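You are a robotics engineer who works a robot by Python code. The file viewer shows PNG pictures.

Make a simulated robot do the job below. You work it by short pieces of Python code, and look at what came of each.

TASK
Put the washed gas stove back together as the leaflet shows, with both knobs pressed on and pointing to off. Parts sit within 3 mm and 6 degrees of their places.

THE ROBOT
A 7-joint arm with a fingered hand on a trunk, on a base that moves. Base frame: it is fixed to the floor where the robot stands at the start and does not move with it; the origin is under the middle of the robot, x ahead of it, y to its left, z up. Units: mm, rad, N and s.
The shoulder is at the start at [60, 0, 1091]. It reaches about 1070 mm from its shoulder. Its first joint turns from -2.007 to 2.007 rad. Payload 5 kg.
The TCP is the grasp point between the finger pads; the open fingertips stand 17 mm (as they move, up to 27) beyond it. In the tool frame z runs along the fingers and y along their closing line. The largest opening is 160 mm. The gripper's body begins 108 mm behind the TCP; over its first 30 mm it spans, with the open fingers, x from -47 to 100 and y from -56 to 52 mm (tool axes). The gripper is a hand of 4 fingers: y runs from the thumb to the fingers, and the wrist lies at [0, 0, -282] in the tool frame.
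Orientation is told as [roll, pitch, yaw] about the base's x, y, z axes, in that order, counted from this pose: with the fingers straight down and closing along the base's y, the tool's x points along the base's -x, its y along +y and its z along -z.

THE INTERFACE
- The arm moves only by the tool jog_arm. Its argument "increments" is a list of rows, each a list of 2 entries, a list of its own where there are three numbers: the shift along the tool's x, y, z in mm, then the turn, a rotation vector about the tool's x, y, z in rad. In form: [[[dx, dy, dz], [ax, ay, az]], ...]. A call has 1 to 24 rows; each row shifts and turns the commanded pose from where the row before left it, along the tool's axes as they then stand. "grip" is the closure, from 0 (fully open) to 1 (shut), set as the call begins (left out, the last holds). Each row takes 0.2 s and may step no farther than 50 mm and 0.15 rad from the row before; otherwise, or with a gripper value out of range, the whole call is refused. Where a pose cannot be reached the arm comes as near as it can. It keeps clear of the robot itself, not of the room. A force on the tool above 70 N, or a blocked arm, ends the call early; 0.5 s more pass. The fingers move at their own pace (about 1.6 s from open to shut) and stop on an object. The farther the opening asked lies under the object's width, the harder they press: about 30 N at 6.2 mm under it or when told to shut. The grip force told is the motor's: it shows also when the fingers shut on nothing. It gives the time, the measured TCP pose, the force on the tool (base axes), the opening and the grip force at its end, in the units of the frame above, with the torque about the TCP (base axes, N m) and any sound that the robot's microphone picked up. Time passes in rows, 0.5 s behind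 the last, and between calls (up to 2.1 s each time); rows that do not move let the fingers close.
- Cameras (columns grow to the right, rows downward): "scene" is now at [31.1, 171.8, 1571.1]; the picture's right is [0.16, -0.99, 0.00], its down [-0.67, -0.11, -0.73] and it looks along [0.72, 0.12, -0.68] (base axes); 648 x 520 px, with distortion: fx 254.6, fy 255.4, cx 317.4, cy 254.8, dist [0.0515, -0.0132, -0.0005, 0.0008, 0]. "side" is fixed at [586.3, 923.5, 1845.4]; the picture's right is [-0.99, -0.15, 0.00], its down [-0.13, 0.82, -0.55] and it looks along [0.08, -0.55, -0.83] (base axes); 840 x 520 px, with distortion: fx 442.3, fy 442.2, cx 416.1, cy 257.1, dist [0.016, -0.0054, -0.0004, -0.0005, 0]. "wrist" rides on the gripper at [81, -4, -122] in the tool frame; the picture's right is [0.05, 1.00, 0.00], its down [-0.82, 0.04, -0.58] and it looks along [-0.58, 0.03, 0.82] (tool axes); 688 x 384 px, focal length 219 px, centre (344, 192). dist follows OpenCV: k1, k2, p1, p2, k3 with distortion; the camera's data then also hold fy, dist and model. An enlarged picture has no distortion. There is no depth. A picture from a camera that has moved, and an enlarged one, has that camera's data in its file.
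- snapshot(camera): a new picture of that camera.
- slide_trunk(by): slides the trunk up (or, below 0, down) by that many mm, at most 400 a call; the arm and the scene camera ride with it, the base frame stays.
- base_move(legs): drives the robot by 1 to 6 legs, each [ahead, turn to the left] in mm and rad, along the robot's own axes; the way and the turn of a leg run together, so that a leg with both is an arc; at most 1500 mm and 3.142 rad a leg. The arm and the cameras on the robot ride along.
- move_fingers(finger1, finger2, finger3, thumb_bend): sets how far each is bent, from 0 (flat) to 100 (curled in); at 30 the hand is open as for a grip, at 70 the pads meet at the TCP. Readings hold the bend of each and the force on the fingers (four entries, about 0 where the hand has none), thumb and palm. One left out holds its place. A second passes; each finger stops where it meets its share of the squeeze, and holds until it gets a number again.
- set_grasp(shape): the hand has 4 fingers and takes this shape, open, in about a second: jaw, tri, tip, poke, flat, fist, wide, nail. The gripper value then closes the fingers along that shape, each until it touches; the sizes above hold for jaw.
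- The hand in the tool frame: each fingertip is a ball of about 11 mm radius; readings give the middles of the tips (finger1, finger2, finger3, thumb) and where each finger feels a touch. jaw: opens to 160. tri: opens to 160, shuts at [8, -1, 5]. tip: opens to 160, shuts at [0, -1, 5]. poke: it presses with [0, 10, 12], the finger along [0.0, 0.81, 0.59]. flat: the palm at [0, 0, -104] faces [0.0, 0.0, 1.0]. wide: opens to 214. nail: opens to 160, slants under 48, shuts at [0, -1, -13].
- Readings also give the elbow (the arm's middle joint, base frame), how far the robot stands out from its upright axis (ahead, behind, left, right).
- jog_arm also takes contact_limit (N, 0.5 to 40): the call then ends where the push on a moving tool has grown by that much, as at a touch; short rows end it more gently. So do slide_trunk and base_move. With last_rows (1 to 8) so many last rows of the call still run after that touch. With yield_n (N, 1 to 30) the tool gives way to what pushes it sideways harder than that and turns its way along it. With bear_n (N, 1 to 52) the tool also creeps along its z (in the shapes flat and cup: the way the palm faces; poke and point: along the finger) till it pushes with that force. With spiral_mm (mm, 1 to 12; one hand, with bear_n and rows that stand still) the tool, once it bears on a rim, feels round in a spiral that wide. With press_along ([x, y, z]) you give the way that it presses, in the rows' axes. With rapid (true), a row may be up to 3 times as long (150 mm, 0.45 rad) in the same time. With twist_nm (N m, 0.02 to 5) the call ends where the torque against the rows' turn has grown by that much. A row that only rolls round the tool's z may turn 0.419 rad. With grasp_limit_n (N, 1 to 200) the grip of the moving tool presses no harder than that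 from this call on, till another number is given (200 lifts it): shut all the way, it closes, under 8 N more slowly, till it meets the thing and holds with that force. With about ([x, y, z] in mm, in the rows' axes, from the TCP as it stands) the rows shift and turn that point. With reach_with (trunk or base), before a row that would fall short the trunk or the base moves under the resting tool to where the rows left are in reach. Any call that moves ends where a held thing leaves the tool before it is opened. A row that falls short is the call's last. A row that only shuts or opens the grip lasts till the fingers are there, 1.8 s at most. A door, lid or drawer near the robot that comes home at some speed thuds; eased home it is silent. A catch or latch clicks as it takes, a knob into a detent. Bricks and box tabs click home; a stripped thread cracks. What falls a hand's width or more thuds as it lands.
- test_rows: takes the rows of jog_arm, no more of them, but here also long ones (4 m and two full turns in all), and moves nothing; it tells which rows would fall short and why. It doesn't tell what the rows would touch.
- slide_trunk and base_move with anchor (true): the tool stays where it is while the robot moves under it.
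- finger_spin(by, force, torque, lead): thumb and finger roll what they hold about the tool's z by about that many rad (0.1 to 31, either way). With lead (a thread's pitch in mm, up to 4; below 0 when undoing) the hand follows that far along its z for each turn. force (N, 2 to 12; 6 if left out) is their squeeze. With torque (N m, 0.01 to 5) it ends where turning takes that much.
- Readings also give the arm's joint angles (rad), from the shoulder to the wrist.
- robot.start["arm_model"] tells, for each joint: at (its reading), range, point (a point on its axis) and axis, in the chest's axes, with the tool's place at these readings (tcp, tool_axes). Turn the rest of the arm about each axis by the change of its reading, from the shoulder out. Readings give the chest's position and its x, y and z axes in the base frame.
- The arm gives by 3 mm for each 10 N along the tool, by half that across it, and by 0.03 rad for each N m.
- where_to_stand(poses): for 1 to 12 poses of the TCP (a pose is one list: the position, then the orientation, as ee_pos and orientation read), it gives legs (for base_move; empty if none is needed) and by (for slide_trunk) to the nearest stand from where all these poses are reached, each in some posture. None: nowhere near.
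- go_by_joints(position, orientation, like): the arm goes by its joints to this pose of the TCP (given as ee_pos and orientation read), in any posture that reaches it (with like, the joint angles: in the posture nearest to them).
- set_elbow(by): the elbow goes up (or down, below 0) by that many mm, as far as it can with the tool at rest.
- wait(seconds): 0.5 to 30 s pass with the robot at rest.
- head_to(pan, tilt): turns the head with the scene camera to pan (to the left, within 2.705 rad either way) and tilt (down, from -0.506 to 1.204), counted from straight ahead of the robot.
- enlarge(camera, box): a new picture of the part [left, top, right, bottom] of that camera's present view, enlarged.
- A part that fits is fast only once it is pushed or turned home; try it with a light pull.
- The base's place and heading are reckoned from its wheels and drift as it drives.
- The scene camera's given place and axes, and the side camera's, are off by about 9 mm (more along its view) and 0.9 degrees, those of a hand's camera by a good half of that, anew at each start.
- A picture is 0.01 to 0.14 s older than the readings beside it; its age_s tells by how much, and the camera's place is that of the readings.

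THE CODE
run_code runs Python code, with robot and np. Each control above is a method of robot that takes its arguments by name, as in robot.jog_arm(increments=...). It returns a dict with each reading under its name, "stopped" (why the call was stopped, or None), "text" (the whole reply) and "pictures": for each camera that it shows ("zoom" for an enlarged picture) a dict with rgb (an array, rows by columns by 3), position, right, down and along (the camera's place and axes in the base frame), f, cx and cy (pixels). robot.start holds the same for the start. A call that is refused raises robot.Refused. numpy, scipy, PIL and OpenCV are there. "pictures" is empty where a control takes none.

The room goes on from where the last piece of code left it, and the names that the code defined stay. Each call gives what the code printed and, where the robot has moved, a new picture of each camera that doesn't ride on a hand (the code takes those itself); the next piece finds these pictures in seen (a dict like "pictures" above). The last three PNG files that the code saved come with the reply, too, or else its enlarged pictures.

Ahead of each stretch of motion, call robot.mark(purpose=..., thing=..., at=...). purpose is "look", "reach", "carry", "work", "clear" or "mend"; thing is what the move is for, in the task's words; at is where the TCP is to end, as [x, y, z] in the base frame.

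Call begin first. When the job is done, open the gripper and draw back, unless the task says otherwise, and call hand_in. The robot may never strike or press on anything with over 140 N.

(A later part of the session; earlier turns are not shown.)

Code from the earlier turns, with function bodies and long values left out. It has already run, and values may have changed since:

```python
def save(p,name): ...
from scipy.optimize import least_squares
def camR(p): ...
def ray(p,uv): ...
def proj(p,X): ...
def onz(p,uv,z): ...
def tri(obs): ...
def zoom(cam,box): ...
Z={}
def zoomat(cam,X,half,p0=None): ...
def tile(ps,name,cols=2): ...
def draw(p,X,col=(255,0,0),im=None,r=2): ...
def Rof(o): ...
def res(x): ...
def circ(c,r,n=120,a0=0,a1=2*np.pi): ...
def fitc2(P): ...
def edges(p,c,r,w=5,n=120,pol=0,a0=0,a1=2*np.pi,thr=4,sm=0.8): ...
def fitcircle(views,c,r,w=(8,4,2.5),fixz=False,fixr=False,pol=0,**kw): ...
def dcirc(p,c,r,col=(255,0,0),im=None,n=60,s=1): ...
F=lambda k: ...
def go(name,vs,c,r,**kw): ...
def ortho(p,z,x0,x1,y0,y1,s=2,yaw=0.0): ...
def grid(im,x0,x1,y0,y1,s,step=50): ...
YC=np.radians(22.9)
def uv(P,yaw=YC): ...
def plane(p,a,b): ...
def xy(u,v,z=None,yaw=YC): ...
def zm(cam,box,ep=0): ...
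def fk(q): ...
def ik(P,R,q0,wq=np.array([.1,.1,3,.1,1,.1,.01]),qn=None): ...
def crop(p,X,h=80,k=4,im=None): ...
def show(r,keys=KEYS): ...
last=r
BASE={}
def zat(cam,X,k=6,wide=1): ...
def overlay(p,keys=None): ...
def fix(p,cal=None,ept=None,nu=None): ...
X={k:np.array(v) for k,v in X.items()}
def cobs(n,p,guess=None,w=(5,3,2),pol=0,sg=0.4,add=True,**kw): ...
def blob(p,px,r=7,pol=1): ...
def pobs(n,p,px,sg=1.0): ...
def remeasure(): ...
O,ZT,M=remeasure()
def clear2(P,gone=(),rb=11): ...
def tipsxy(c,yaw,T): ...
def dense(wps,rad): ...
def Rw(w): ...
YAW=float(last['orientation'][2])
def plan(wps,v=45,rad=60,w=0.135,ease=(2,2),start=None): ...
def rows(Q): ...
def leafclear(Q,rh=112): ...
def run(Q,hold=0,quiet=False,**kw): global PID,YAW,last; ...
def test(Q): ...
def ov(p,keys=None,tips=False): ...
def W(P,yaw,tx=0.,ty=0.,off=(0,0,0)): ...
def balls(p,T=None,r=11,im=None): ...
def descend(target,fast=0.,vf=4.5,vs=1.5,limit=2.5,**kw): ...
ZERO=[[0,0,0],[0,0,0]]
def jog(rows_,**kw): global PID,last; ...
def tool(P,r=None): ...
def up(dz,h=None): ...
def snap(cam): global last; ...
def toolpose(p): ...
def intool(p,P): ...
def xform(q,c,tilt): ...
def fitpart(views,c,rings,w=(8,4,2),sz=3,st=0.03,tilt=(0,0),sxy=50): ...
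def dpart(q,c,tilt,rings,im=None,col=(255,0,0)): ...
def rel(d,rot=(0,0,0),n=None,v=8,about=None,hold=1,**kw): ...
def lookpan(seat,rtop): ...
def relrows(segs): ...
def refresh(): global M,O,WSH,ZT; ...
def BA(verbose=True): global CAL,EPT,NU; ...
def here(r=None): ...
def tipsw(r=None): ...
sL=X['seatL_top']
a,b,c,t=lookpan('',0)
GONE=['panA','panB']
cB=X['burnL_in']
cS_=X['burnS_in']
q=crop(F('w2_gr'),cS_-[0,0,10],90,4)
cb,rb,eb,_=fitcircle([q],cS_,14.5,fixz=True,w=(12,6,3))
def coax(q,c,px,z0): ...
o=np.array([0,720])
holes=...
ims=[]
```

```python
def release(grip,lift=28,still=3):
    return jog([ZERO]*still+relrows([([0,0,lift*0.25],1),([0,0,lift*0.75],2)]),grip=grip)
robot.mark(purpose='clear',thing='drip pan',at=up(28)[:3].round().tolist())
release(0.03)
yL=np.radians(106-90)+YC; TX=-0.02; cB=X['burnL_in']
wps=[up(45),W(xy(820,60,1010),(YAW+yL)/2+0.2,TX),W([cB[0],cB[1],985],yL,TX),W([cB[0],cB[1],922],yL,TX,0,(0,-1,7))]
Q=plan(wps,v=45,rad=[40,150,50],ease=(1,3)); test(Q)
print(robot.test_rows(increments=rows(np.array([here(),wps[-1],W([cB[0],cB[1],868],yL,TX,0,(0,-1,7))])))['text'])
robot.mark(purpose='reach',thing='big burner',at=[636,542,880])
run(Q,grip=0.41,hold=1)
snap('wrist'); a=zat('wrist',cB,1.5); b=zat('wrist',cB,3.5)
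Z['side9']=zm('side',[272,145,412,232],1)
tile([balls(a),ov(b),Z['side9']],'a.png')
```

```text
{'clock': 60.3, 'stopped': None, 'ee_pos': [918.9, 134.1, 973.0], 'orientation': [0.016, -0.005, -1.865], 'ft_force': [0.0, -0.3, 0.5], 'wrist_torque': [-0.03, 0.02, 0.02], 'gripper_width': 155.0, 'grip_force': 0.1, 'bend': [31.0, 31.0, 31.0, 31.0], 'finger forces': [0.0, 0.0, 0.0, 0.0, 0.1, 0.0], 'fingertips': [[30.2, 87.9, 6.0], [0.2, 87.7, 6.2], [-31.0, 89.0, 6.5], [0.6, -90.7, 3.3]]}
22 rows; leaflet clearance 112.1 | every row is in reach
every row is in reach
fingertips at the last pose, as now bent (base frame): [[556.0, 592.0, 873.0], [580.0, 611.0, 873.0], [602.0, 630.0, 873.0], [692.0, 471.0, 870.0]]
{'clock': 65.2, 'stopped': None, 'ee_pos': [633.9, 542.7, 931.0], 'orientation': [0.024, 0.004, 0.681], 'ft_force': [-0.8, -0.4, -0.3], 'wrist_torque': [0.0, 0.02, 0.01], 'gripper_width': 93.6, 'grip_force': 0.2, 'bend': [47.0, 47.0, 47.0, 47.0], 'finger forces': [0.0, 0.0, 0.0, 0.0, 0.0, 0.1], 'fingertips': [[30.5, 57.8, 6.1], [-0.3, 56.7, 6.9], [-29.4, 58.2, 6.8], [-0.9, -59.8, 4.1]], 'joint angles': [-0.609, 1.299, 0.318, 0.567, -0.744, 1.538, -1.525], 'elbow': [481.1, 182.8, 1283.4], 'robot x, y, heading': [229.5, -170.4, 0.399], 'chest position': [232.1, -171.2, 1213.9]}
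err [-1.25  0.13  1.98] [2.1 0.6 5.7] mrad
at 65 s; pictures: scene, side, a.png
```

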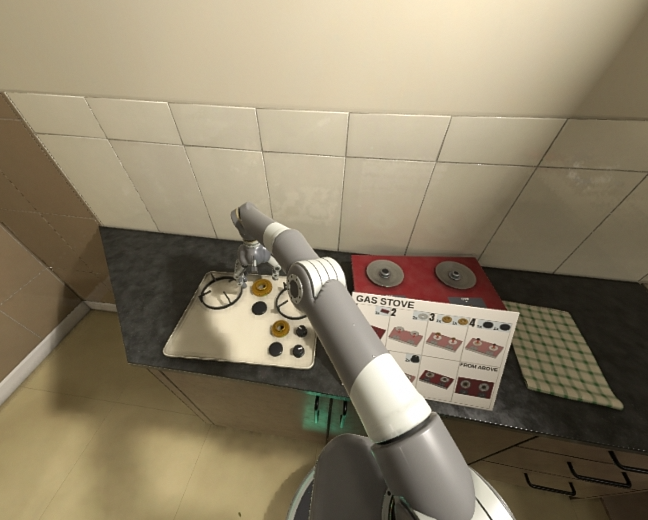

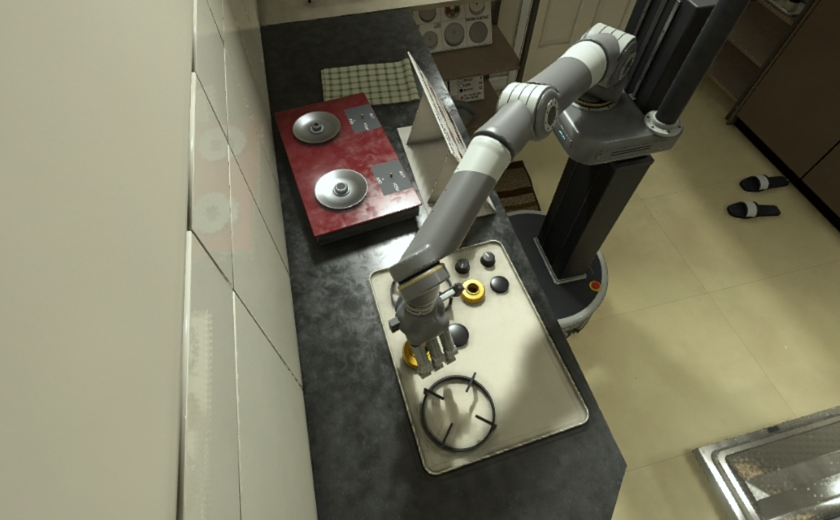

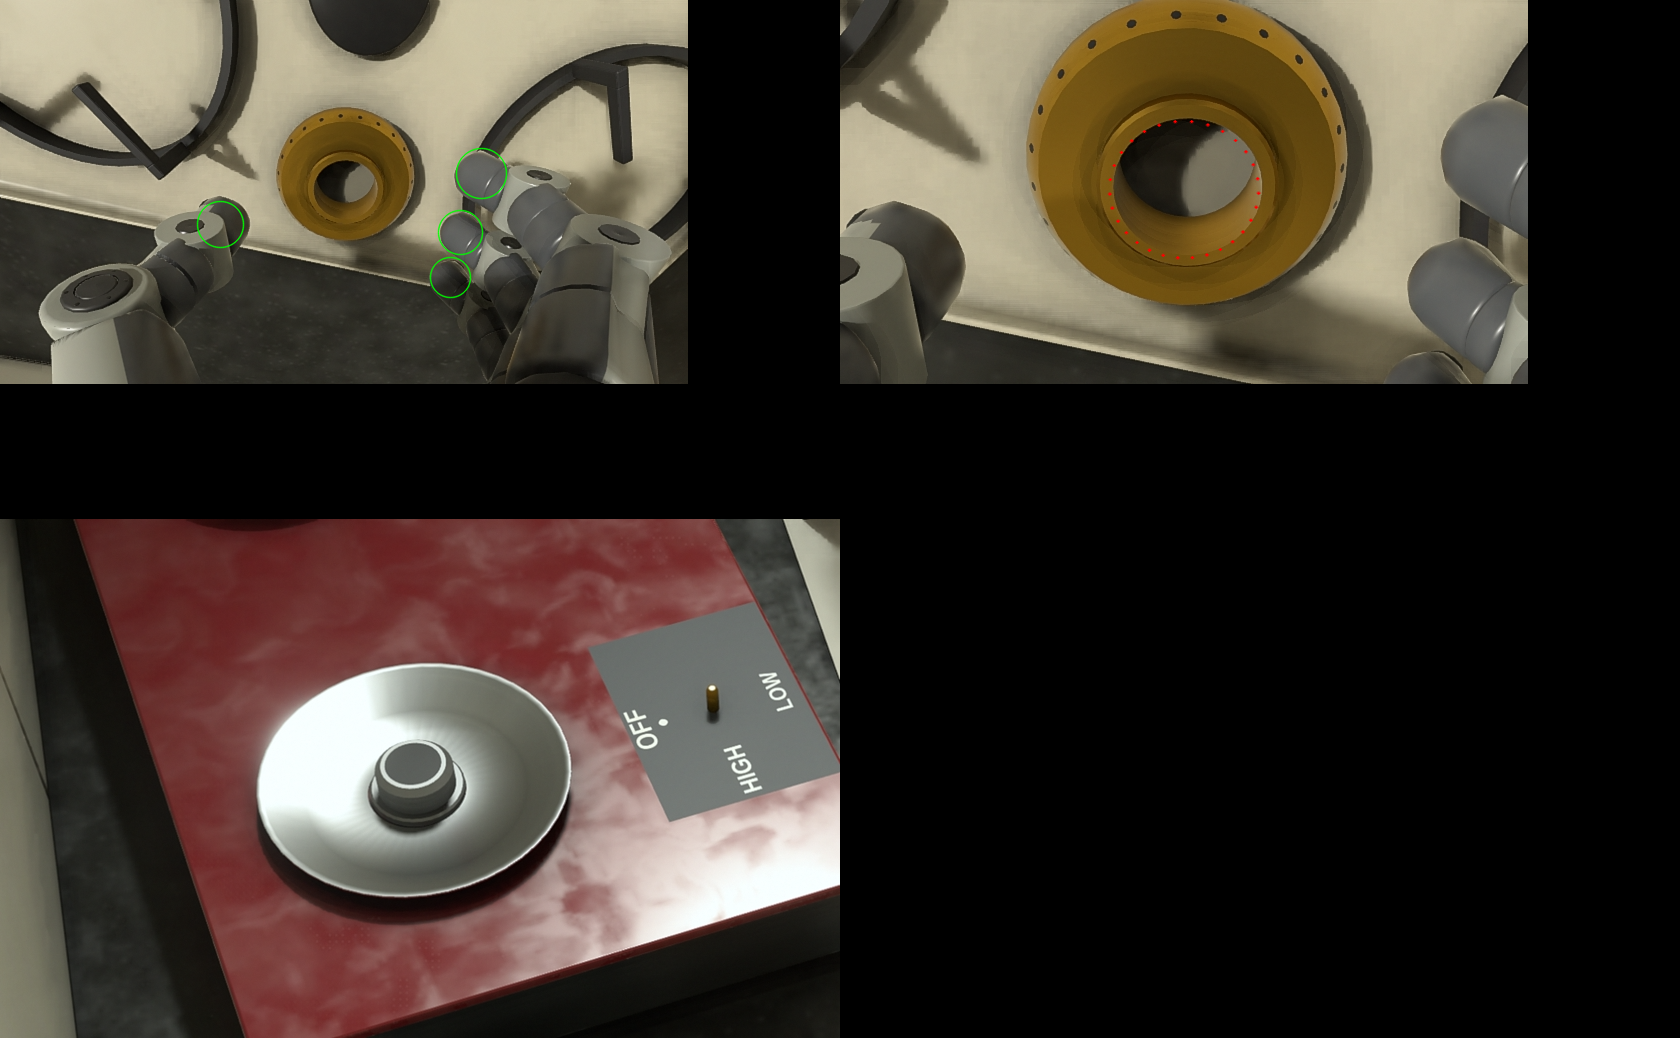

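```python
qa=fix(a); o,Rt=toolpose(a)
def onx(p,px,x):
    q=fix(p); o,Rt=toolpose(p); c=(q['position']-o)@Rt; d=ray(q,px)@Rt; return c+d*((x-c[0])/d[:,0])[:,None]
print('f1 distal',onx(a,[(538,175),(508,170),(571,180)],42)); print('f1 middle',onx(a,[(619,234),(566,228),(670,242)],43))
print('th distal',onx(a,[(189,226),(156,232),(222,222)],12)); print('th middle',onx(a,[(96,287),(40,310),(155,270)],14))
cb,rb,eb,_=fitcircle([fix(b)],cB,18.5,fixz=True,w=(6,3,2)); print(cb,2*rb,eb,intool(b,cb))
def uprights(g):
    T=np.array([X['g%s%d'%(g,i)] for i in(1,2,3,4)]); c=T.mean(0); d=T-c; d/=np.linalg.norm(d,axis=1)[:,None]; return c,d
for ph in(98,102,106,110,114):
    w=W([cB[0],cB[1],874],np.radians(ph-90)+YC,TX,0,(0,-1,7)); out=[]
    for g in'AB':
        c,d=uprights(g); U=c+80.5*d; i=np.argmin(np.linalg.norm(U-cB,axis=1)); out.append(((U[i]-w[:3])@Rw(w)).round(1))
    print(ph,out,clear2(tipsxy(cB,np.radians(ph-90)+YC,[[30,58.5],[0,58.5],[-30,58.5],[0,-58.5]]),GONE+['burnL']))
tile([draw(qa,np.vstack([uprights(g)[0]+80.5*uprights(g)[1] for g in'AB']))],'a.png',1)
```

```text
f1 distal [[ 42.    65.65 -21.66]
 [ 42.    56.27 -18.41]
 [ 42.    75.79 -24.64]]
f1 middle [[ 43.    67.39 -61.14]
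 [ 43.    54.79 -59.43]
 [ 43.    78.4  -63.79]]
th distal [[ 12.   -62.56 -18.32]
 [ 12.   -72.87 -23.68]
 [ 12.   -50.95 -14.11]]
th middle [[ 14.   -73.64 -57.3 ]
 [ 14.   -82.35 -67.11]
 [ 14.   -60.76 -48.42]]
[634.46 542.06 886.51] 37.068145915915984 0.03377274110234296 [[ 0.3  -0.95 45.47]]
98 [array([-27.2,  93.3, -23.9]), array([  2.6, -93.8, -27.6])] [('grA', 6.4), ('grA', 9.3), ('grA', 20.6), ('grB', 17.6)]
102 [array([-33.7,  91.1, -23.9]), array([  9.1, -93.4, -27.6])] [('grA', 8.9), ('grA', 8.5), ('grA', 16.9), ('grB', 20.2)]
106 [array([-40. ,  88.6, -24. ]), array([ 15.6, -92.5, -27.6])] [('grA', 11.9), ('grA', 8.2), ('grA', 13.5), ('grB', 23.0)]
110 [array([-46.1,  85.6, -24.1]), array([ 22. , -91.2, -27.5])] [('grA', 15.1), ('grA', 8.3), ('grA', 10.4), ('grB', 26.1)]
114 [array([-51.9,  82.1, -24.1]), array([ 28.2, -89.5, -27.5])] [('grA', 18.7), ('grA', 8.9), ('grA', 7.6), ('grB', 29.5)]
at 65 s; pictures: a.png
```

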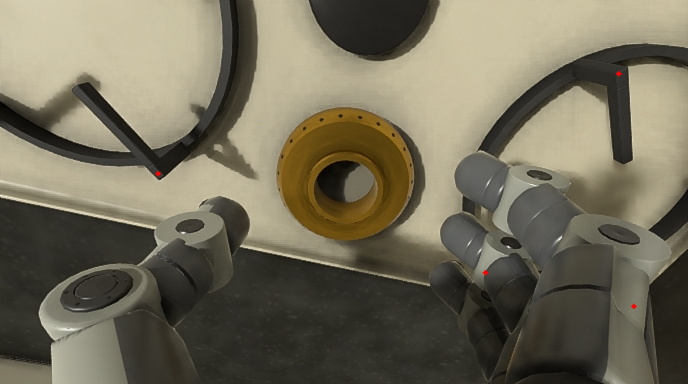

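```python
def godown(dxy,dz,rot=(0,0,0),slow=9,limit=4,over=2.5):
    """dz: expected way to the touch"""
    f=dz-slow
    if f>12:
        n=int(np.ceil(f/14)); rel([dxy[0],dxy[1],-f],rot,n=n,hold=0); R=[]
    else: R=relrows([([dxy[0],dxy[1],-max(f,0.5)],max(1,int(np.ceil(f/4))))])
    R+=relrows([([0,0,-(slow-3)],2),([0,0,-(3+over)],4)])
    return jog(R,contact_limit=limit)
h=here(); print(h)
Rt=Rw(h); lean=Rof([0,0,h[3]])@np.array([-0.022,0,0])-np.r_[h[4:6],0]; print(lean)
tg=W([cb[0],cb[1],873],h[3],-0.022,0,(0,-1,7)); d=(tg-h)[:3]; print(d)
godown(d[:2],-d[2],rot=lean)
snap('wrist'); b=zat('wrist',cB,3)
cb,rb,eb,_=fitcircle([fix(b)],cb,18.5,fixz=True,w=(8,3,2)); print(cb,2*rb,eb,intool(b,cb),here())
tile([balls(b)],'a.png',1)
```

```text
[634.87 542.24 931.99   0.68   0.02   0.02]
[ 0. -0.  0.]
[ -0.95   0.48 -51.97]
{'clock': 66.4, 'stopped': None, 'ee_pos': [633.7, 541.7, 887.5], 'orientation': [0.022, -0.003, 0.679], 'ft_force': [-0.3, -0.7, -0.6], 'wrist_torque': [-0.01, 0.0, 0.03], 'gripper_width': 93.6, 'grip_force': 0.0, 'bend': [47.0, 47.0, 47.0, 47.0], 'finger forces': [0.0, 0.0, 0.0, 0.1, 0.1, 0.1], 'fingertips': [[30.5, 57.8, 6.1], [-0.3, 56.7, 6.9], [-29.4, 58.2, 6.8], [-0.9, -59.8, 4.1]]}
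{'clock': 67.6, 'stopped': "stopped in row 4: the force on the tool changed by as much as was asked; the commanded pose now lies on the row's line, as far along as the tool got", 'ee_pos': [633.7, 543.2, 882.7], 'orientation': [0.02, -0.004, 0.678], 'ft_force': [-0.8, -0.2, 0.5], 'wrist_torque': [0.01, -0.03, 0.0], 'gripper_width': 93.5, 'grip_force': 0.1, 'bend': [47.0, 47.0, 47.0, 47.0], 'finger forces': [0.0, 0.1, 0.0, 0.0, 0.8, 0.0], 'fingertips': [[30.5, 57.8, 6.1], [-0.3, 56.7, 6.9], [-29.4, 58.2, 6.8], [-0.9, -59.8, 4.1]], 'touch': [None, None, None, [4.0, -68.5, 17.6]]}
[634.7  541.45 886.51] 36.98672929571656 0.03430705277630608 [[ 0.4  -0.82 -3.64]] [634.44 542.4  882.89   0.68   0.02   0.01]
at 68 s; pictures: scene, side, a.png
```

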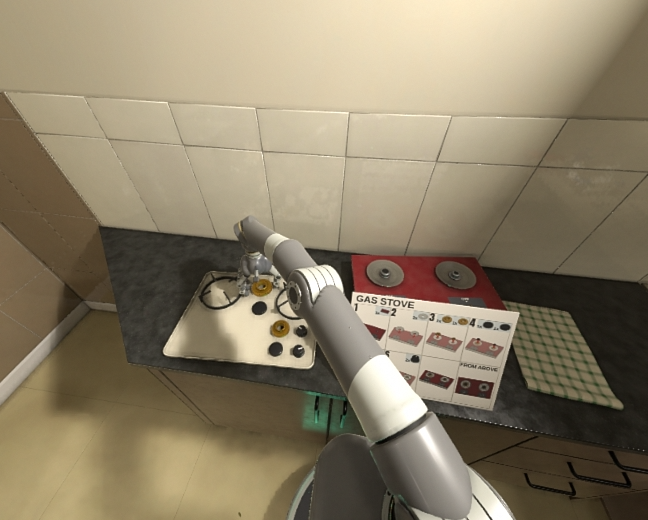

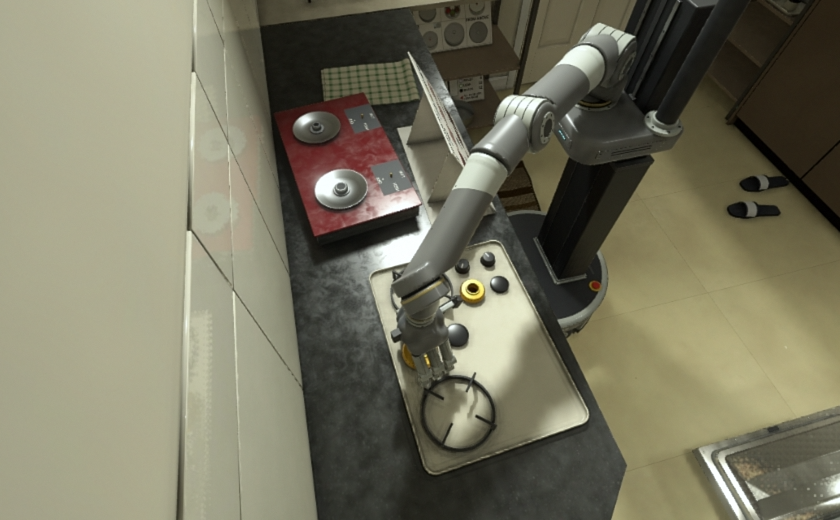

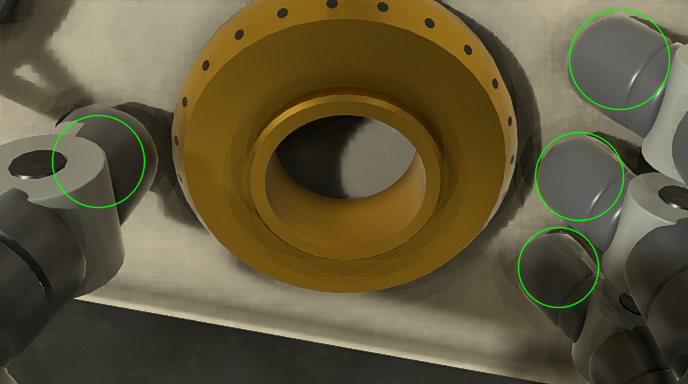

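```python
jog([[[0,0,1.4],[0.008,0,0]]]+[ZERO]*5,grip=1,grasp_limit_n=14)
jog([ZERO]+relrows([([0,0,3],2),([0,0,9],3)])+[ZERO])
BL=[(18.5,0,0),(38.2,-5.2,0)]
def lookburn(rings,g,k=2.5,w=(8,4,2)):
    snap('wrist'); o,Rt=toolpose(BASE['wrist']); g=o+Rt@np.array(g,float); b=zat('wrist',g,k)
    c,t,e=fitpart([fix(b)],g,rings,w=w,st=0.02); print('part',c,t*1000,e,'tool',intool(b,c),'tcp',here()); return b,c,t
q0=fix(b); print('shoulder',coax(q0,cb,np.array([(183,165),(215,75),(270,35),(340,19),(420,42),(480,95),(505,175),(470,250),(350,293),(230,250)]),880))
b,c,t=lookburn(BL,[0.3,-0.8,-5])
tile([dpart(fix(b),c,t,BL)],'a.png',1)
```

```text
{'clock': 69.3, 'stopped': None, 'ee_pos': [633.3, 543.4, 882.4], 'orientation': [0.012, -0.001, 0.68], 'ft_force': [-0.5, 0.1, 1.2], 'wrist_torque': [0.0, 0.03, 0.0], 'gripper_width': 74.0, 'grip_force': 0.0, 'bend': [55.0, 50.0, 56.0, 49.0], 'finger forces': [2.0, 0.1, 0.3, 0.1, 1.8, 0.1], 'fingertips': [[30.4, 41.8, 5.7], [-0.7, 49.8, 5.7], [-29.5, 37.7, 6.4], [-0.1, -54.9, 3.7]], 'touch': [[29.9, 36.8, 14.7], None, [-24.0, 30.2, 6.6], [0.4, -53.0, 11.2]]}
{'clock': 71.0, 'stopped': None, 'ee_pos': [633.2, 543.2, 892.5], 'orientation': [0.012, -0.001, 0.68], 'ft_force': [-0.7, -0.3, -1.5], 'wrist_torque': [-0.02, 0.02, 0.03], 'gripper_width': 70.2, 'grip_force': 14.3, 'bend': [56.0, 51.0, 57.0, 50.0], 'finger forces': [5.1, 4.2, 4.4, 0.1, 13.3, 0.0], 'fingertips': [[30.3, 38.8, 5.5], [-0.7, 47.8, 6.0], [-30.0, 35.5, 5.1], [0.3, -52.9, 4.1]], 'touch': [[26.9, 31.3, 6.4], [0.6, 38.5, 6.0], [-24.6, 28.5, 5.6], [-1.6, -43.2, 4.1]]}
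shoulder (np.float64(37.29), np.float64(19.81), np.float64(1.42))
part [635.55 542.68 896.42] [-5.48  7.81] 0.13 tool [[-0.65 -1.21 -2.79]] tcp [634.26 543.24 893.65   0.68   0.01   0.01]
at 71 s; pictures: scene, side, a.png
```

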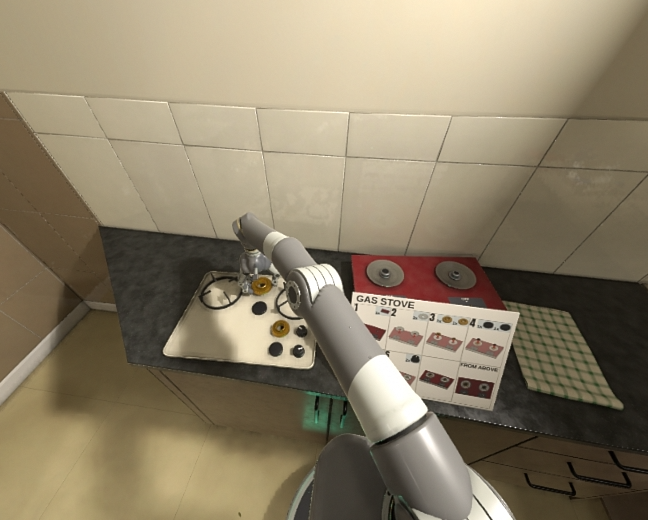

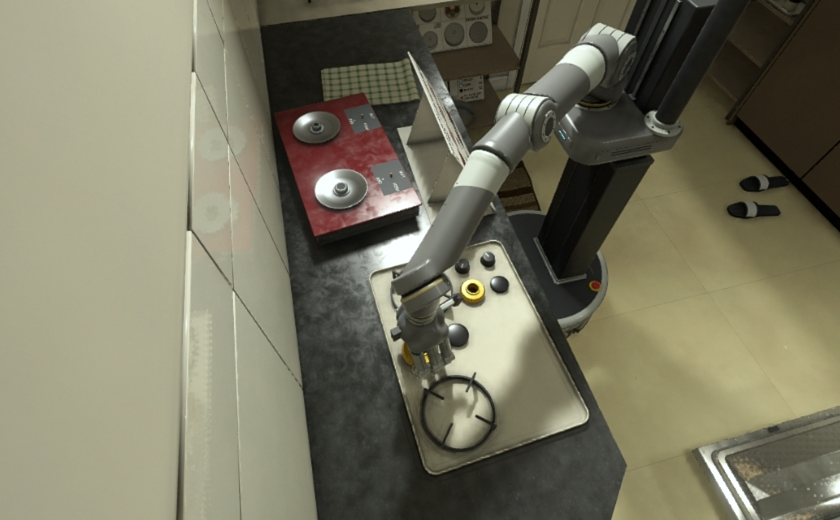

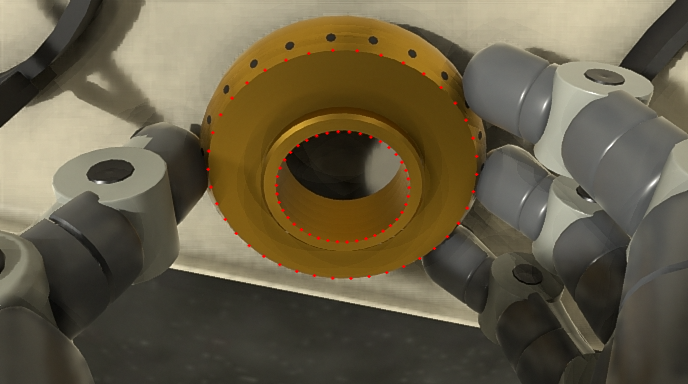

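```python
def inhand(r_,g,k=2.5,w=(8,4,2),pol=0,**kw):
    """circle of a held part, at the known depth g[2] in the tool"""
    snap('wrist'); o,Rt=toolpose(BASE['wrist']); G=o+Rt@np.array(g,float); b=zat('wrist',G,k)
    c,rr,e,_=fitcircle([fix(b)],G,r_,fixz=True,w=w,pol=pol,**kw); print('held',c,'d %.2f res %.2f'%(2*rr,e),'tool',intool(b,c)[0],'tcp',here()); return b,c
b,c=inhand(18.5,[0.2,-1.2,-4.1]); OFF=intool(b,c)[0]; TX=-0.013
y1=np.radians(62-90)+YC
wps=[up(85),W(xy(850,0,1015),(yL+y1)/2,TX,0,OFF),W([sL[0],sL[1],1012],y1,TX,0,OFF),W([sL[0],sL[1],976],y1,TX,0,OFF)]
Q=plan(wps,v=40,rad=[50,150,35],ease=(4,3)); test(Q)
robot.mark(purpose='carry',thing='big burner',at=[918,135,950])
run(Q,hold=1); print(last.get('touch'))
b,c=inhand(18.5,OFF,1.7)
def panrim(p,S,**kw):
    c,rr,e,E=fitcircle([fix(p)],[S[0],S[1],938.3],71.3,fixz=True,w=(8,4,2),**kw); print('pan rim',c,'d %.2f res %.2f n %d'%(2*rr,e,len(E[0][1]))); return c
cp=panrim(b,sL); print('pan-burner',cp-c)
Z['side9']=zm('side',[272,145,412,232],1); snap('scene'); Z['s9']=zat('scene',sL)
tile([dcirc(fix(b),sL,12.9,(0,255,0),dcirc(fix(b),cp,71.3,im=dcirc(fix(b),c,18.5))),zat('wrist',c,4),Z['side9'],Z['s9']],'a.png')
```

```text
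held [634.75 542.12 897.73] d 36.92 res 0.05 tool [ 0.32 -1.13 -4.1 ] tcp [634.26 543.24 893.65   0.68   0.01   0.01]
19 rows; leaflet clearance 124.0 | every row is in reach
{'clock': 75.5, 'stopped': None, 'ee_pos': [918.3, 133.7, 972.2], 'orientation': [0.018, -0.002, -0.089], 'ft_force': [-0.5, 0.0, -2.8], 'wrist_torque': [0.0, -0.03, 0.01], 'gripper_width': 70.3, 'grip_force': 13.9, 'bend': [56.0, 51.0, 57.0, 50.0], 'finger forces': [5.2, 4.3, 4.5, 0.1, 13.1, 0.0], 'fingertips': [[30.3, 38.8, 5.5], [-0.7, 47.8, 6.0], [-30.0, 35.5, 5.1], [0.3, -52.9, 4.1]], 'joint angles': [0.084, 0.915, 0.178, 1.203, -0.48, 1.206, -1.312], 'elbow': [599.5, -38.7, 1420.1], 'robot x, y, heading': [229.5, -170.4, 0.399], 'chest position': [233.4, -171.8, 1215.1]}
err [ 0.16 -2.75  0.28] [ 0.   4.8 -2.4] mrad
[[26.0, 32.1, 6.3], [0.5, 38.1, 5.7], [-25.4, 28.4, 5.1], [-3.0, -43.9, 4.6]]
held [916.94 132.81 975.8 ] d 36.75 res 0.04 tool [ 0.26 -1.19 -4.1 ] tcp [917.31 134.04 971.72  -0.09   0.02  -0.  ]
pan rim [917.47 134.77 938.3 ] d 143.47 res 0.05 n 74
pan-burner [  0.53   1.96 -37.5 ]
at 75 s; pictures: scene, side, a.png
```

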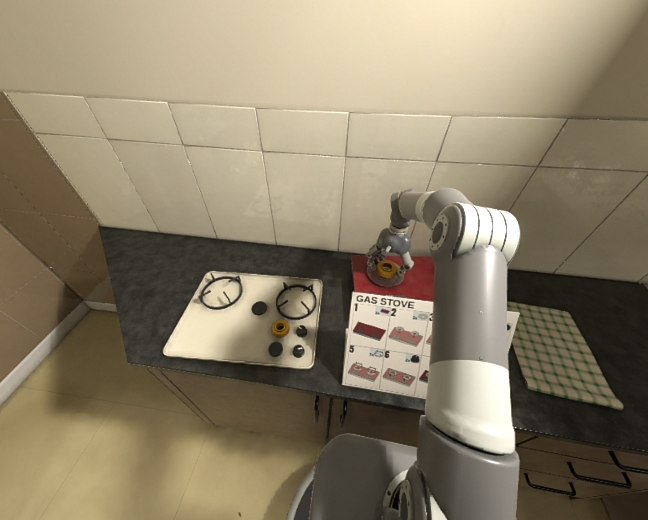

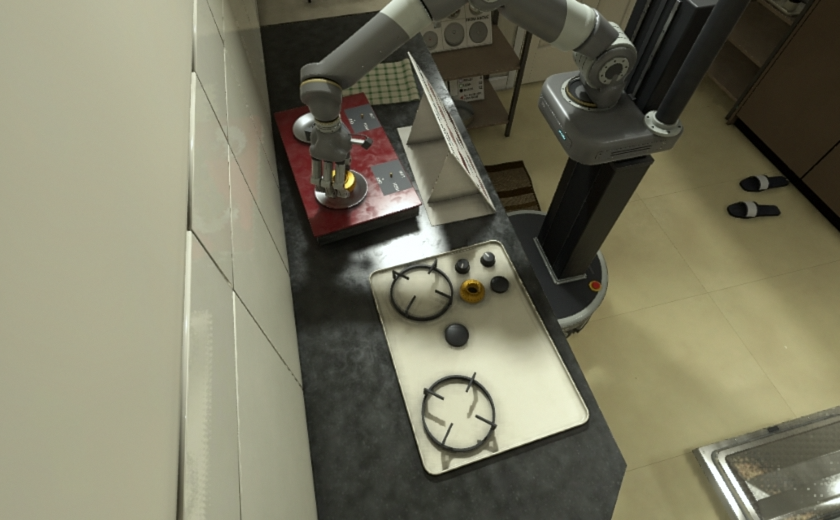

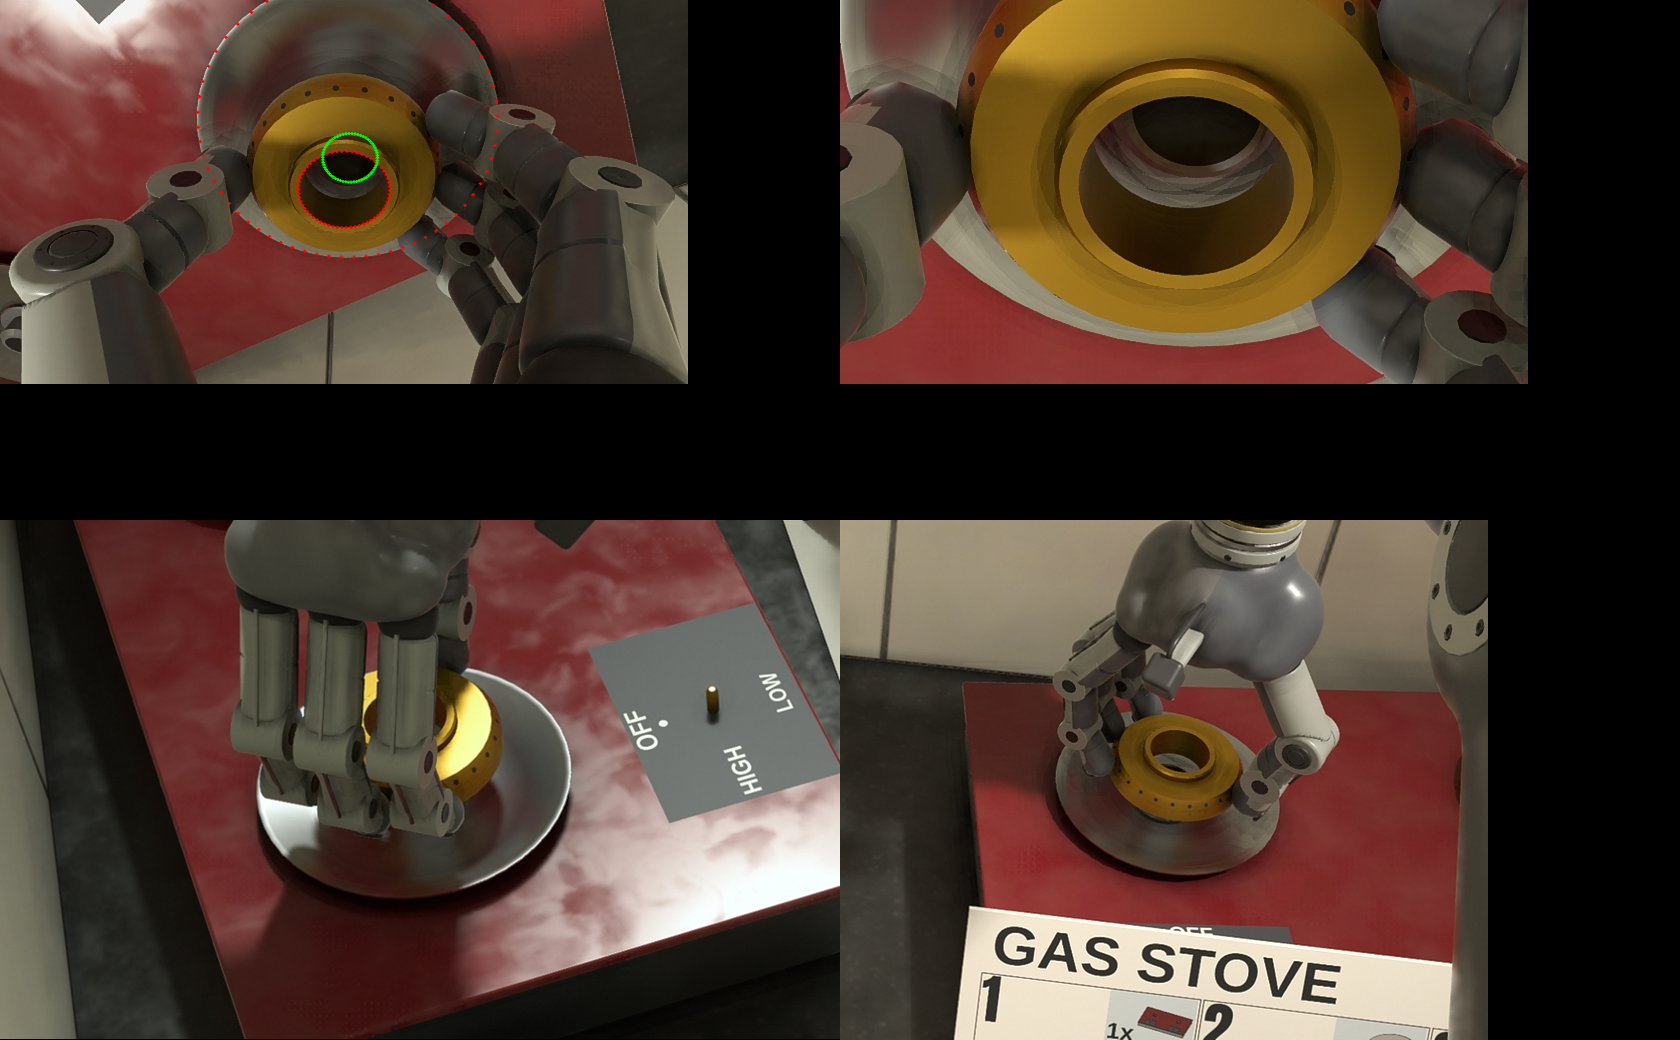

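```python
rel([0.6,2.2,-4],[-0.004,0,0],about=OFF,n=1,hold=0,contact_limit=4) if False else None
Rt=Rof(last['orientation'])
R=[[(Rt.T@np.array([0.6,2.2,-3.5])).tolist(),(Rt.T@np.array([-0.004,0,0])).tolist()]]+relrows([([0,0,-14],4),([0,0,-7.5],5)])
jog(R,contact_limit=4)
b,c=inhand(18.5,OFF,1.7); cp=panrim(b,sL); print('pan-burner',cp-c)
snap('scene'); Z['s9']=zat('scene',sL)
tile([b,zat('wrist',c,4),Z['s9']],'a.png')
```

```text
{'clock': 77.7, 'stopped': "stopped in row 8: the force on the tool changed by as much as was asked; the commanded pose now lies on the row's line, as far along as the tool got", 'ee_pos': [917.3, 136.6, 952.6], 'orientation': [0.011, -0.003, -0.09], 'ft_force': [-0.7, 0.1, -2.6], 'wrist_torque': [-0.01, 0.03, 0.02], 'gripper_width': 69.7, 'grip_force': 14.1, 'bend': [56.0, 51.0, 57.0, 50.0], 'finger forces': [5.5, 4.3, 4.5, 0.0, 14.0, 0.1], 'fingertips': [[30.3, 38.8, 5.5], [-0.7, 47.8, 6.0], [-30.0, 35.5, 5.1], [0.3, -52.9, 4.1]], 'touch': [[26.2, 31.7, 6.3], [0.4, 39.2, 6.2], [-25.3, 29.1, 5.9], [-1.8, -42.7, 3.8]]}
held [917.81 136.36 956.48] d 36.74 res 0.06 tool [ 0.22 -1.18 -4.1 ] tcp [918.15 137.56 952.39  -0.09   0.01  -0.  ]
pan rim [917.26 135.57 938.3 ] d 142.85 res 0.06 n 72
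pan-burner [ -0.54  -0.8  -18.18]
at 78 s; pictures: scene, side, a.png
```

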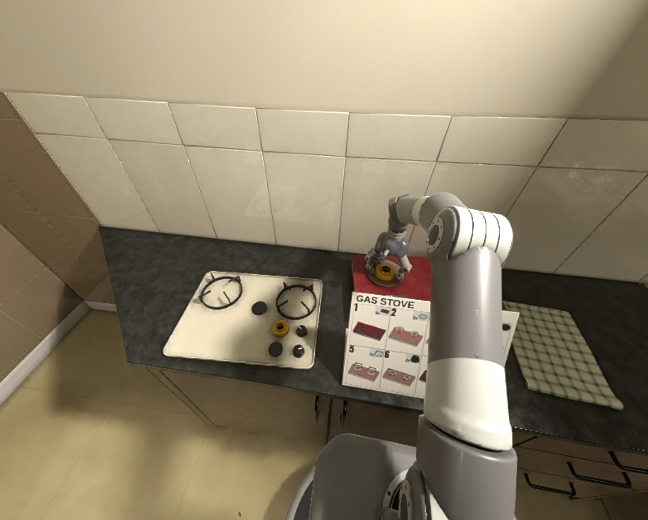

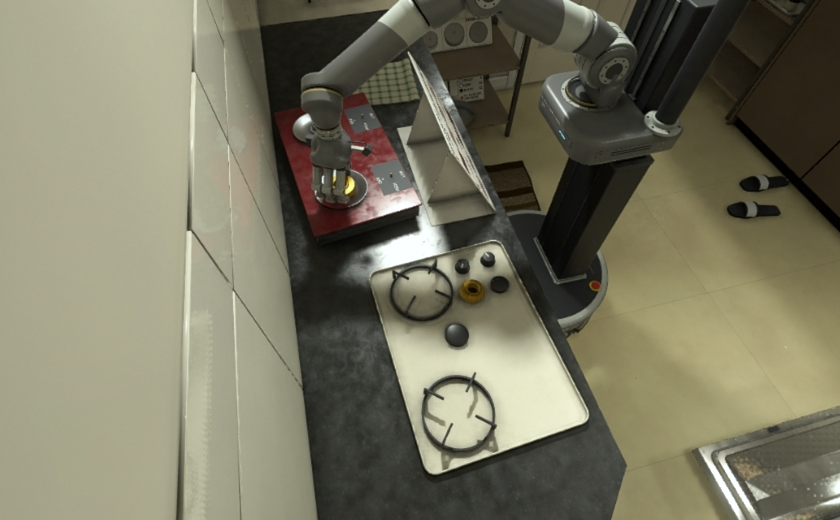

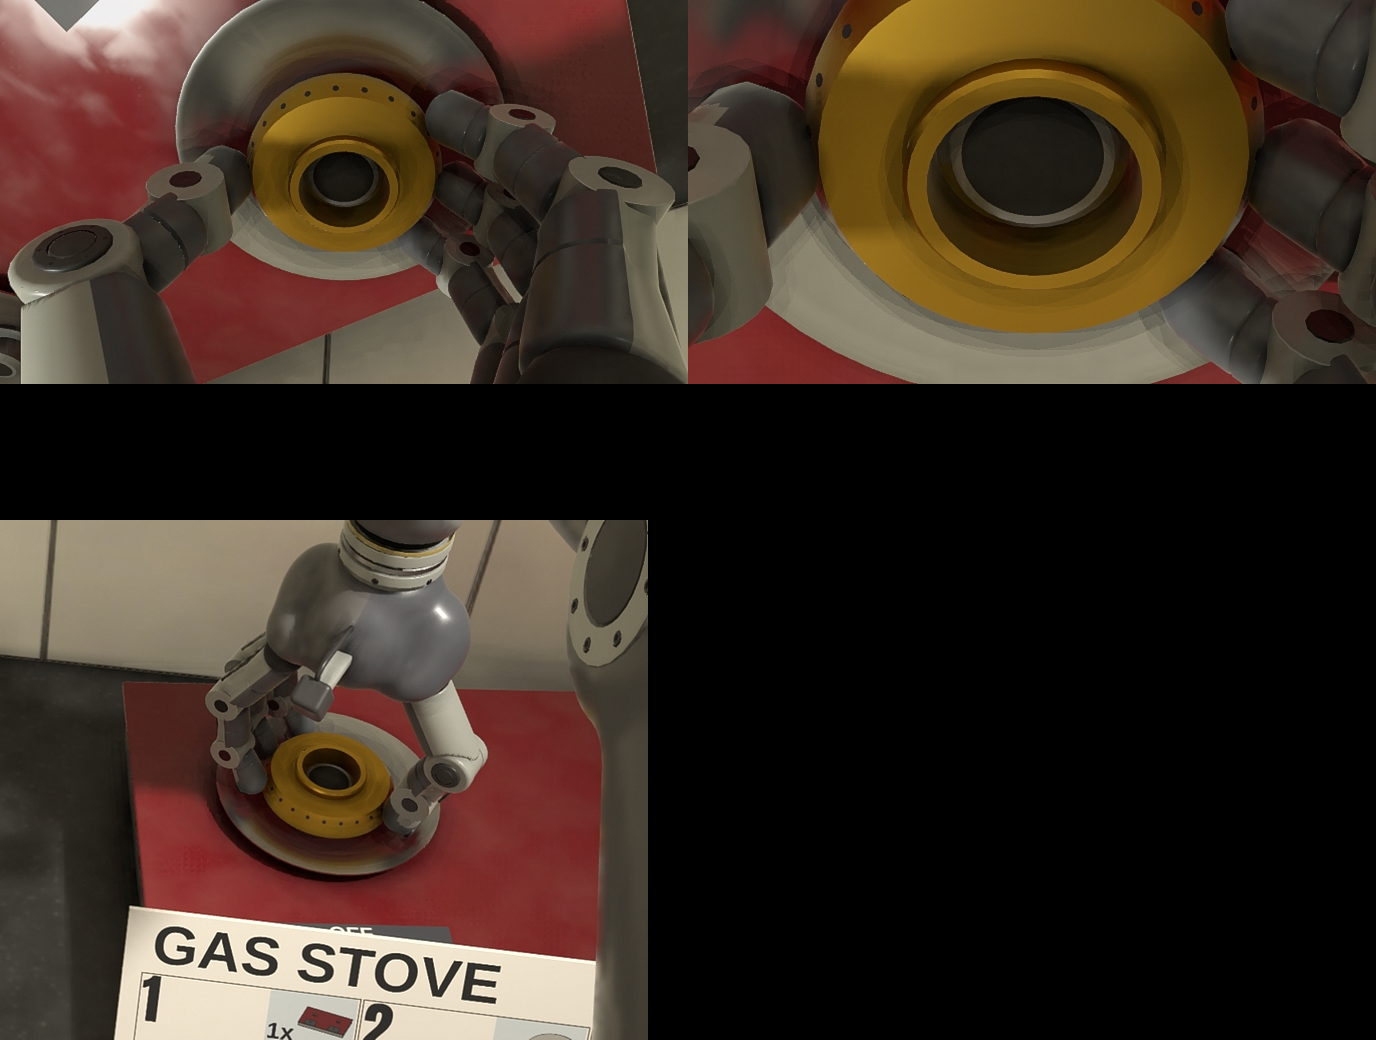

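```python
jog(relrows([([0,-0.3,-2.4],3)])+[ZERO],contact_limit=7)
```

```text
{'clock': 78.6, 'stopped': None, 'ee_pos': [916.2, 137.0, 951.3], 'orientation': [0.007, -0.007, -0.089], 'ft_force': [1.7, 0.5, 0.6], 'wrist_torque': [-0.2, 0.01, 0.02], 'gripper_width': 69.9, 'grip_force': 14.3, 'bend': [56.0, 51.0, 57.0, 50.0], 'finger forces': [5.8, 4.4, 5.0, 0.0, 18.2, 0.1], 'fingertips': [[30.3, 38.8, 5.5], [-0.7, 47.8, 6.0], [-30.0, 35.5, 5.1], [0.5, -51.9, 4.4]], 'touch': [[26.3, 32.1, 6.1], [1.3, 39.4, 6.2], [-25.3, 29.3, 5.8], [-0.6, -47.5, 7.4]]}
at 79 s; pictures: scene, side
```

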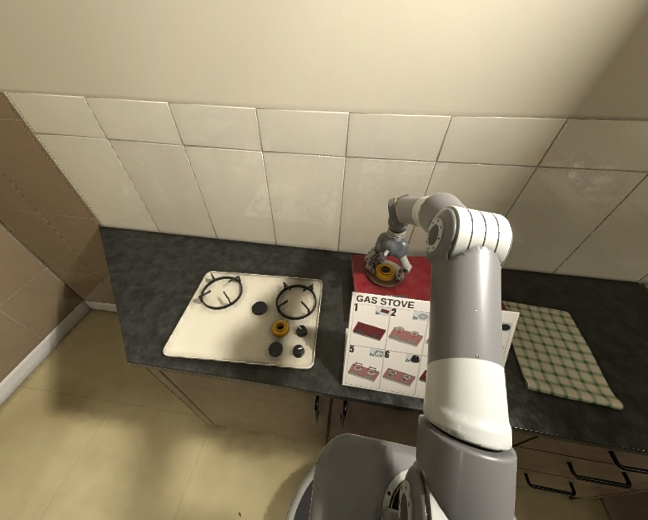

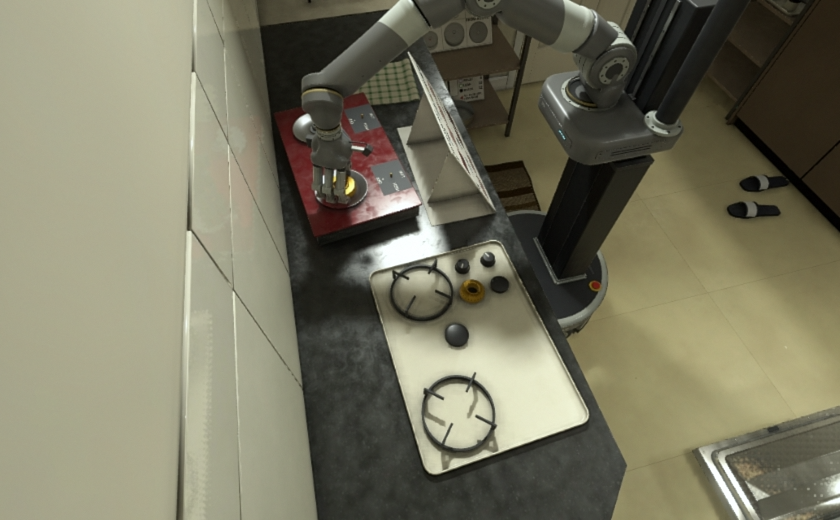

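```python
robot.mark(purpose='clear',thing='big burner',at=up(32)[:3].round().tolist())
jog([ZERO]+relrows([([0,0,3],2)])+[ZERO]+relrows([([0,0,8],1),([0,0,22],2)]),grip=0.43)
cS_=X['burnS_in']
for ph in range(64,80,2): print(ph,clear2(tipsxy(O['burnS'][0],np.radians(ph-90)+YC,[[30,47],[0,47],[-30,47],[0,-48]]),GONE+['burnL','burnS']))
snap('scene'); Z['s9']=zat('scene',sL); snap('wrist'); b=zat('wrist',[sL[0],sL[1],954],2)
cc,rr,e,_=fitcircle([fix(b),F('s9')],[sL[0],sL[1],954],18.5,w=(8,4,2)); print(cc,2*rr,e)
tile([b,Z['s9']],'a.png')
```

```text
{'clock': 81.7, 'stopped': None, 'ee_pos': [917.2, 136.9, 982.4], 'orientation': [0.01, 0.0, -0.096], 'ft_force': [0.3, 0.4, 0.7], 'wrist_torque': [-0.02, -0.01, -0.02], 'gripper_width': 91.4, 'grip_force': 0.1, 'bend': [48.0, 47.0, 47.0, 48.0], 'finger forces': [0.0, 0.0, 0.1, 0.0, 0.0, 0.0], 'fingertips': [[29.8, 54.7, 6.7], [0.1, 56.5, 6.3], [-29.7, 56.4, 6.5], [-0.2, -57.9, 4.1]]}
64 [('capL', 52.1), ('grB', 35.0), ('grB', 5.5), ('knob1', 10.7)]
66 [('capS', 52.5), ('grB', 36.7), ('grB', 7.3), ('knob1', 9.3)]
68 [('capS', 50.9), ('grB', 38.3), ('grB', 9.2), ('knob1', 7.9)]
70 [('capS', 49.2), ('grB', 39.9), ('grB', 11.0), ('knob1', 6.6)]
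72 [('capS', 47.5), ('grB', 41.4), ('grB', 12.9), ('knob1', 5.4)]
74 [('capS', 45.8), ('grB', 43.0), ('grB', 14.8), ('knob1', 4.2)]
76 [('capS', 44.1), ('capL', 43.9), ('grB', 16.8), ('knob1', 3.1)]
78 [('capS', 42.3), ('capL', 44.8), ('grB', 18.7), ('knob1', 2.1)]
[917.46 135.75 957.67] 36.265229686121636 0.24513274499838644
at 82 s; pictures: scene, side, a.png
```

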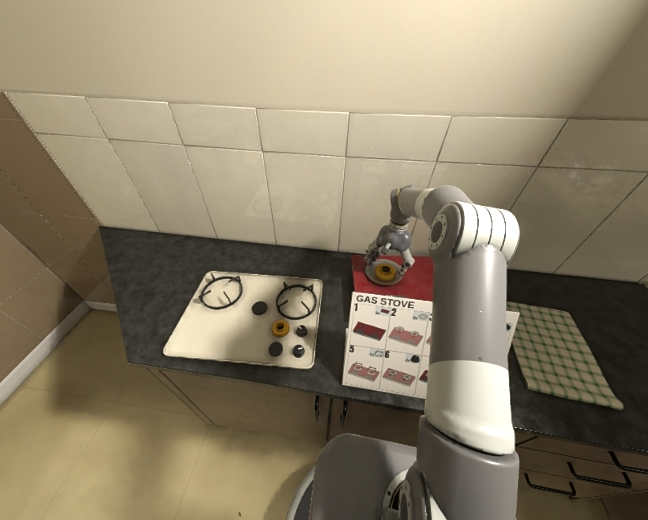

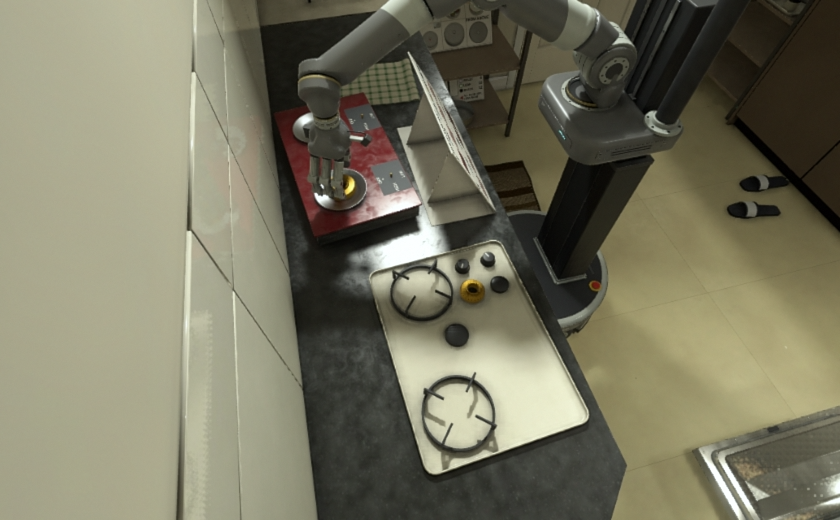

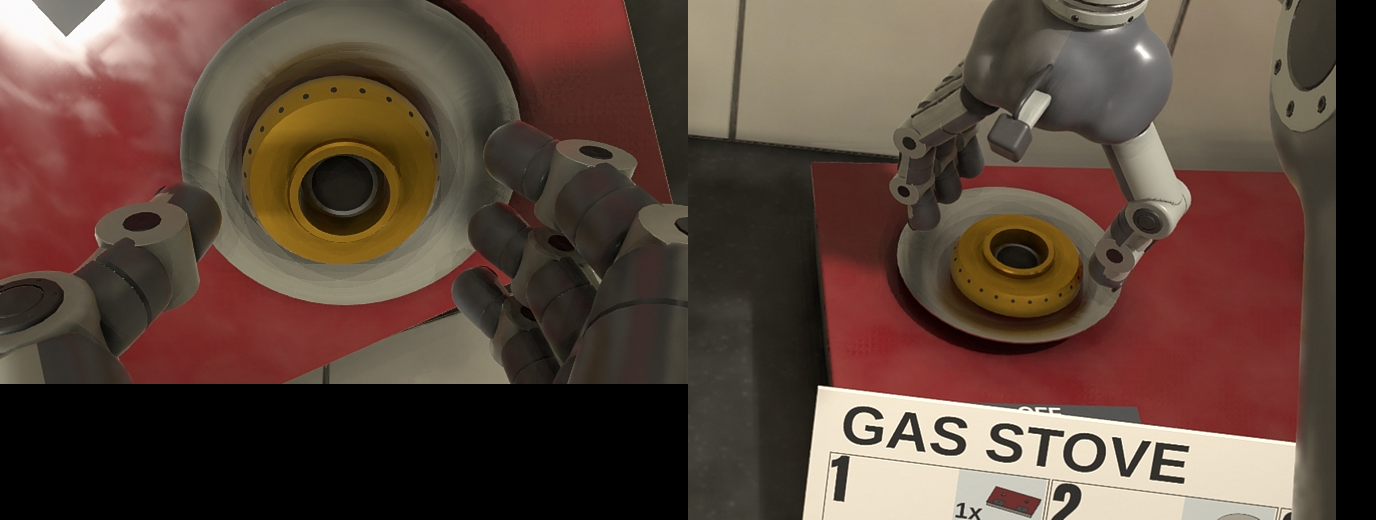

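```python
yS=np.radians(69-90)+YC; TX=-0.014
wps=[up(35),W(xy(780,50,1010),yS,TX),W([cS_[0],cS_[1],985],yS,TX),W([cS_[0],cS_[1],918],yS,TX,0,(0,-1,7))]
Q=plan(wps,v=45,rad=[30,120,50],ease=(2,3)); test(Q)
robot.mark(purpose='reach',thing='small burner',at=[530,363,882])
run(Q,grip=0.55,hold=1)
snap('wrist'); a=zat('wrist',cS_,1.5); b=zat('wrist',cS_,3.5)
cb,rb,eb,_=fitcircle([fix(b)],cS_,14.5,fixz=True,w=(8,3,2)); print(cb,2*rb,eb,intool(b,cb))
Z['side9']=zm('side',[272,145,412,232],1); snap('scene'); Z['s9']=zat('scene',sL)
cc,rr,e,_=fitcircle([F('side9'),F('s9')],[sL[0],sL[1],955],18.5,w=(5,3,2)); print('big burner on stove',cc,2*rr,e)
tile([balls(a),ov(b),dcirc(F('side9'),cc,rr),dcirc(F('s9'),cc,rr)],'a.png')
```

```text
15 rows; leaflet clearance 82.1 | every row is in reach
{'clock': 85.3, 'stopped': None, 'ee_pos': [529.3, 363.1, 924.4], 'orientation': [0.016, -0.003, 0.034], 'ft_force': [1.1, 0.6, 0.4], 'wrist_torque': [-0.01, -0.02, -0.01], 'gripper_width': 71.0, 'grip_force': 0.1, 'bend': [52.0, 52.0, 52.0, 52.0], 'finger forces': [0.1, 0.1, 0.0, 0.0, 0.0, 0.1], 'fingertips': [[29.9, 45.7, 7.4], [-0.2, 46.2, 5.7], [-30.7, 45.8, 6.1], [-0.1, -47.7, 4.1]], 'joint angles': [-0.539, 0.717, 0.244, 1.747, -0.456, 0.803, -0.499], 'elbow': [447.1, 85.3, 1478.3], 'robot x, y, heading': [229.5, -170.4, 0.399], 'chest position': [234.1, -171.4, 1213.7]}
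err [-1.   -0.43 -0.61] [ 0.8  2.1 -2.9] mrad
[529.62 363.13 886.51] 29.196105644705852 0.0369515742356592 [[ 0.11 -0.84 38.77]]
big burner on stove [ 586.34  923.55 1848.36] 0.00204962729023544 2.083755241175881e-05
at 85 s; pictures: scene, side, a.png
```

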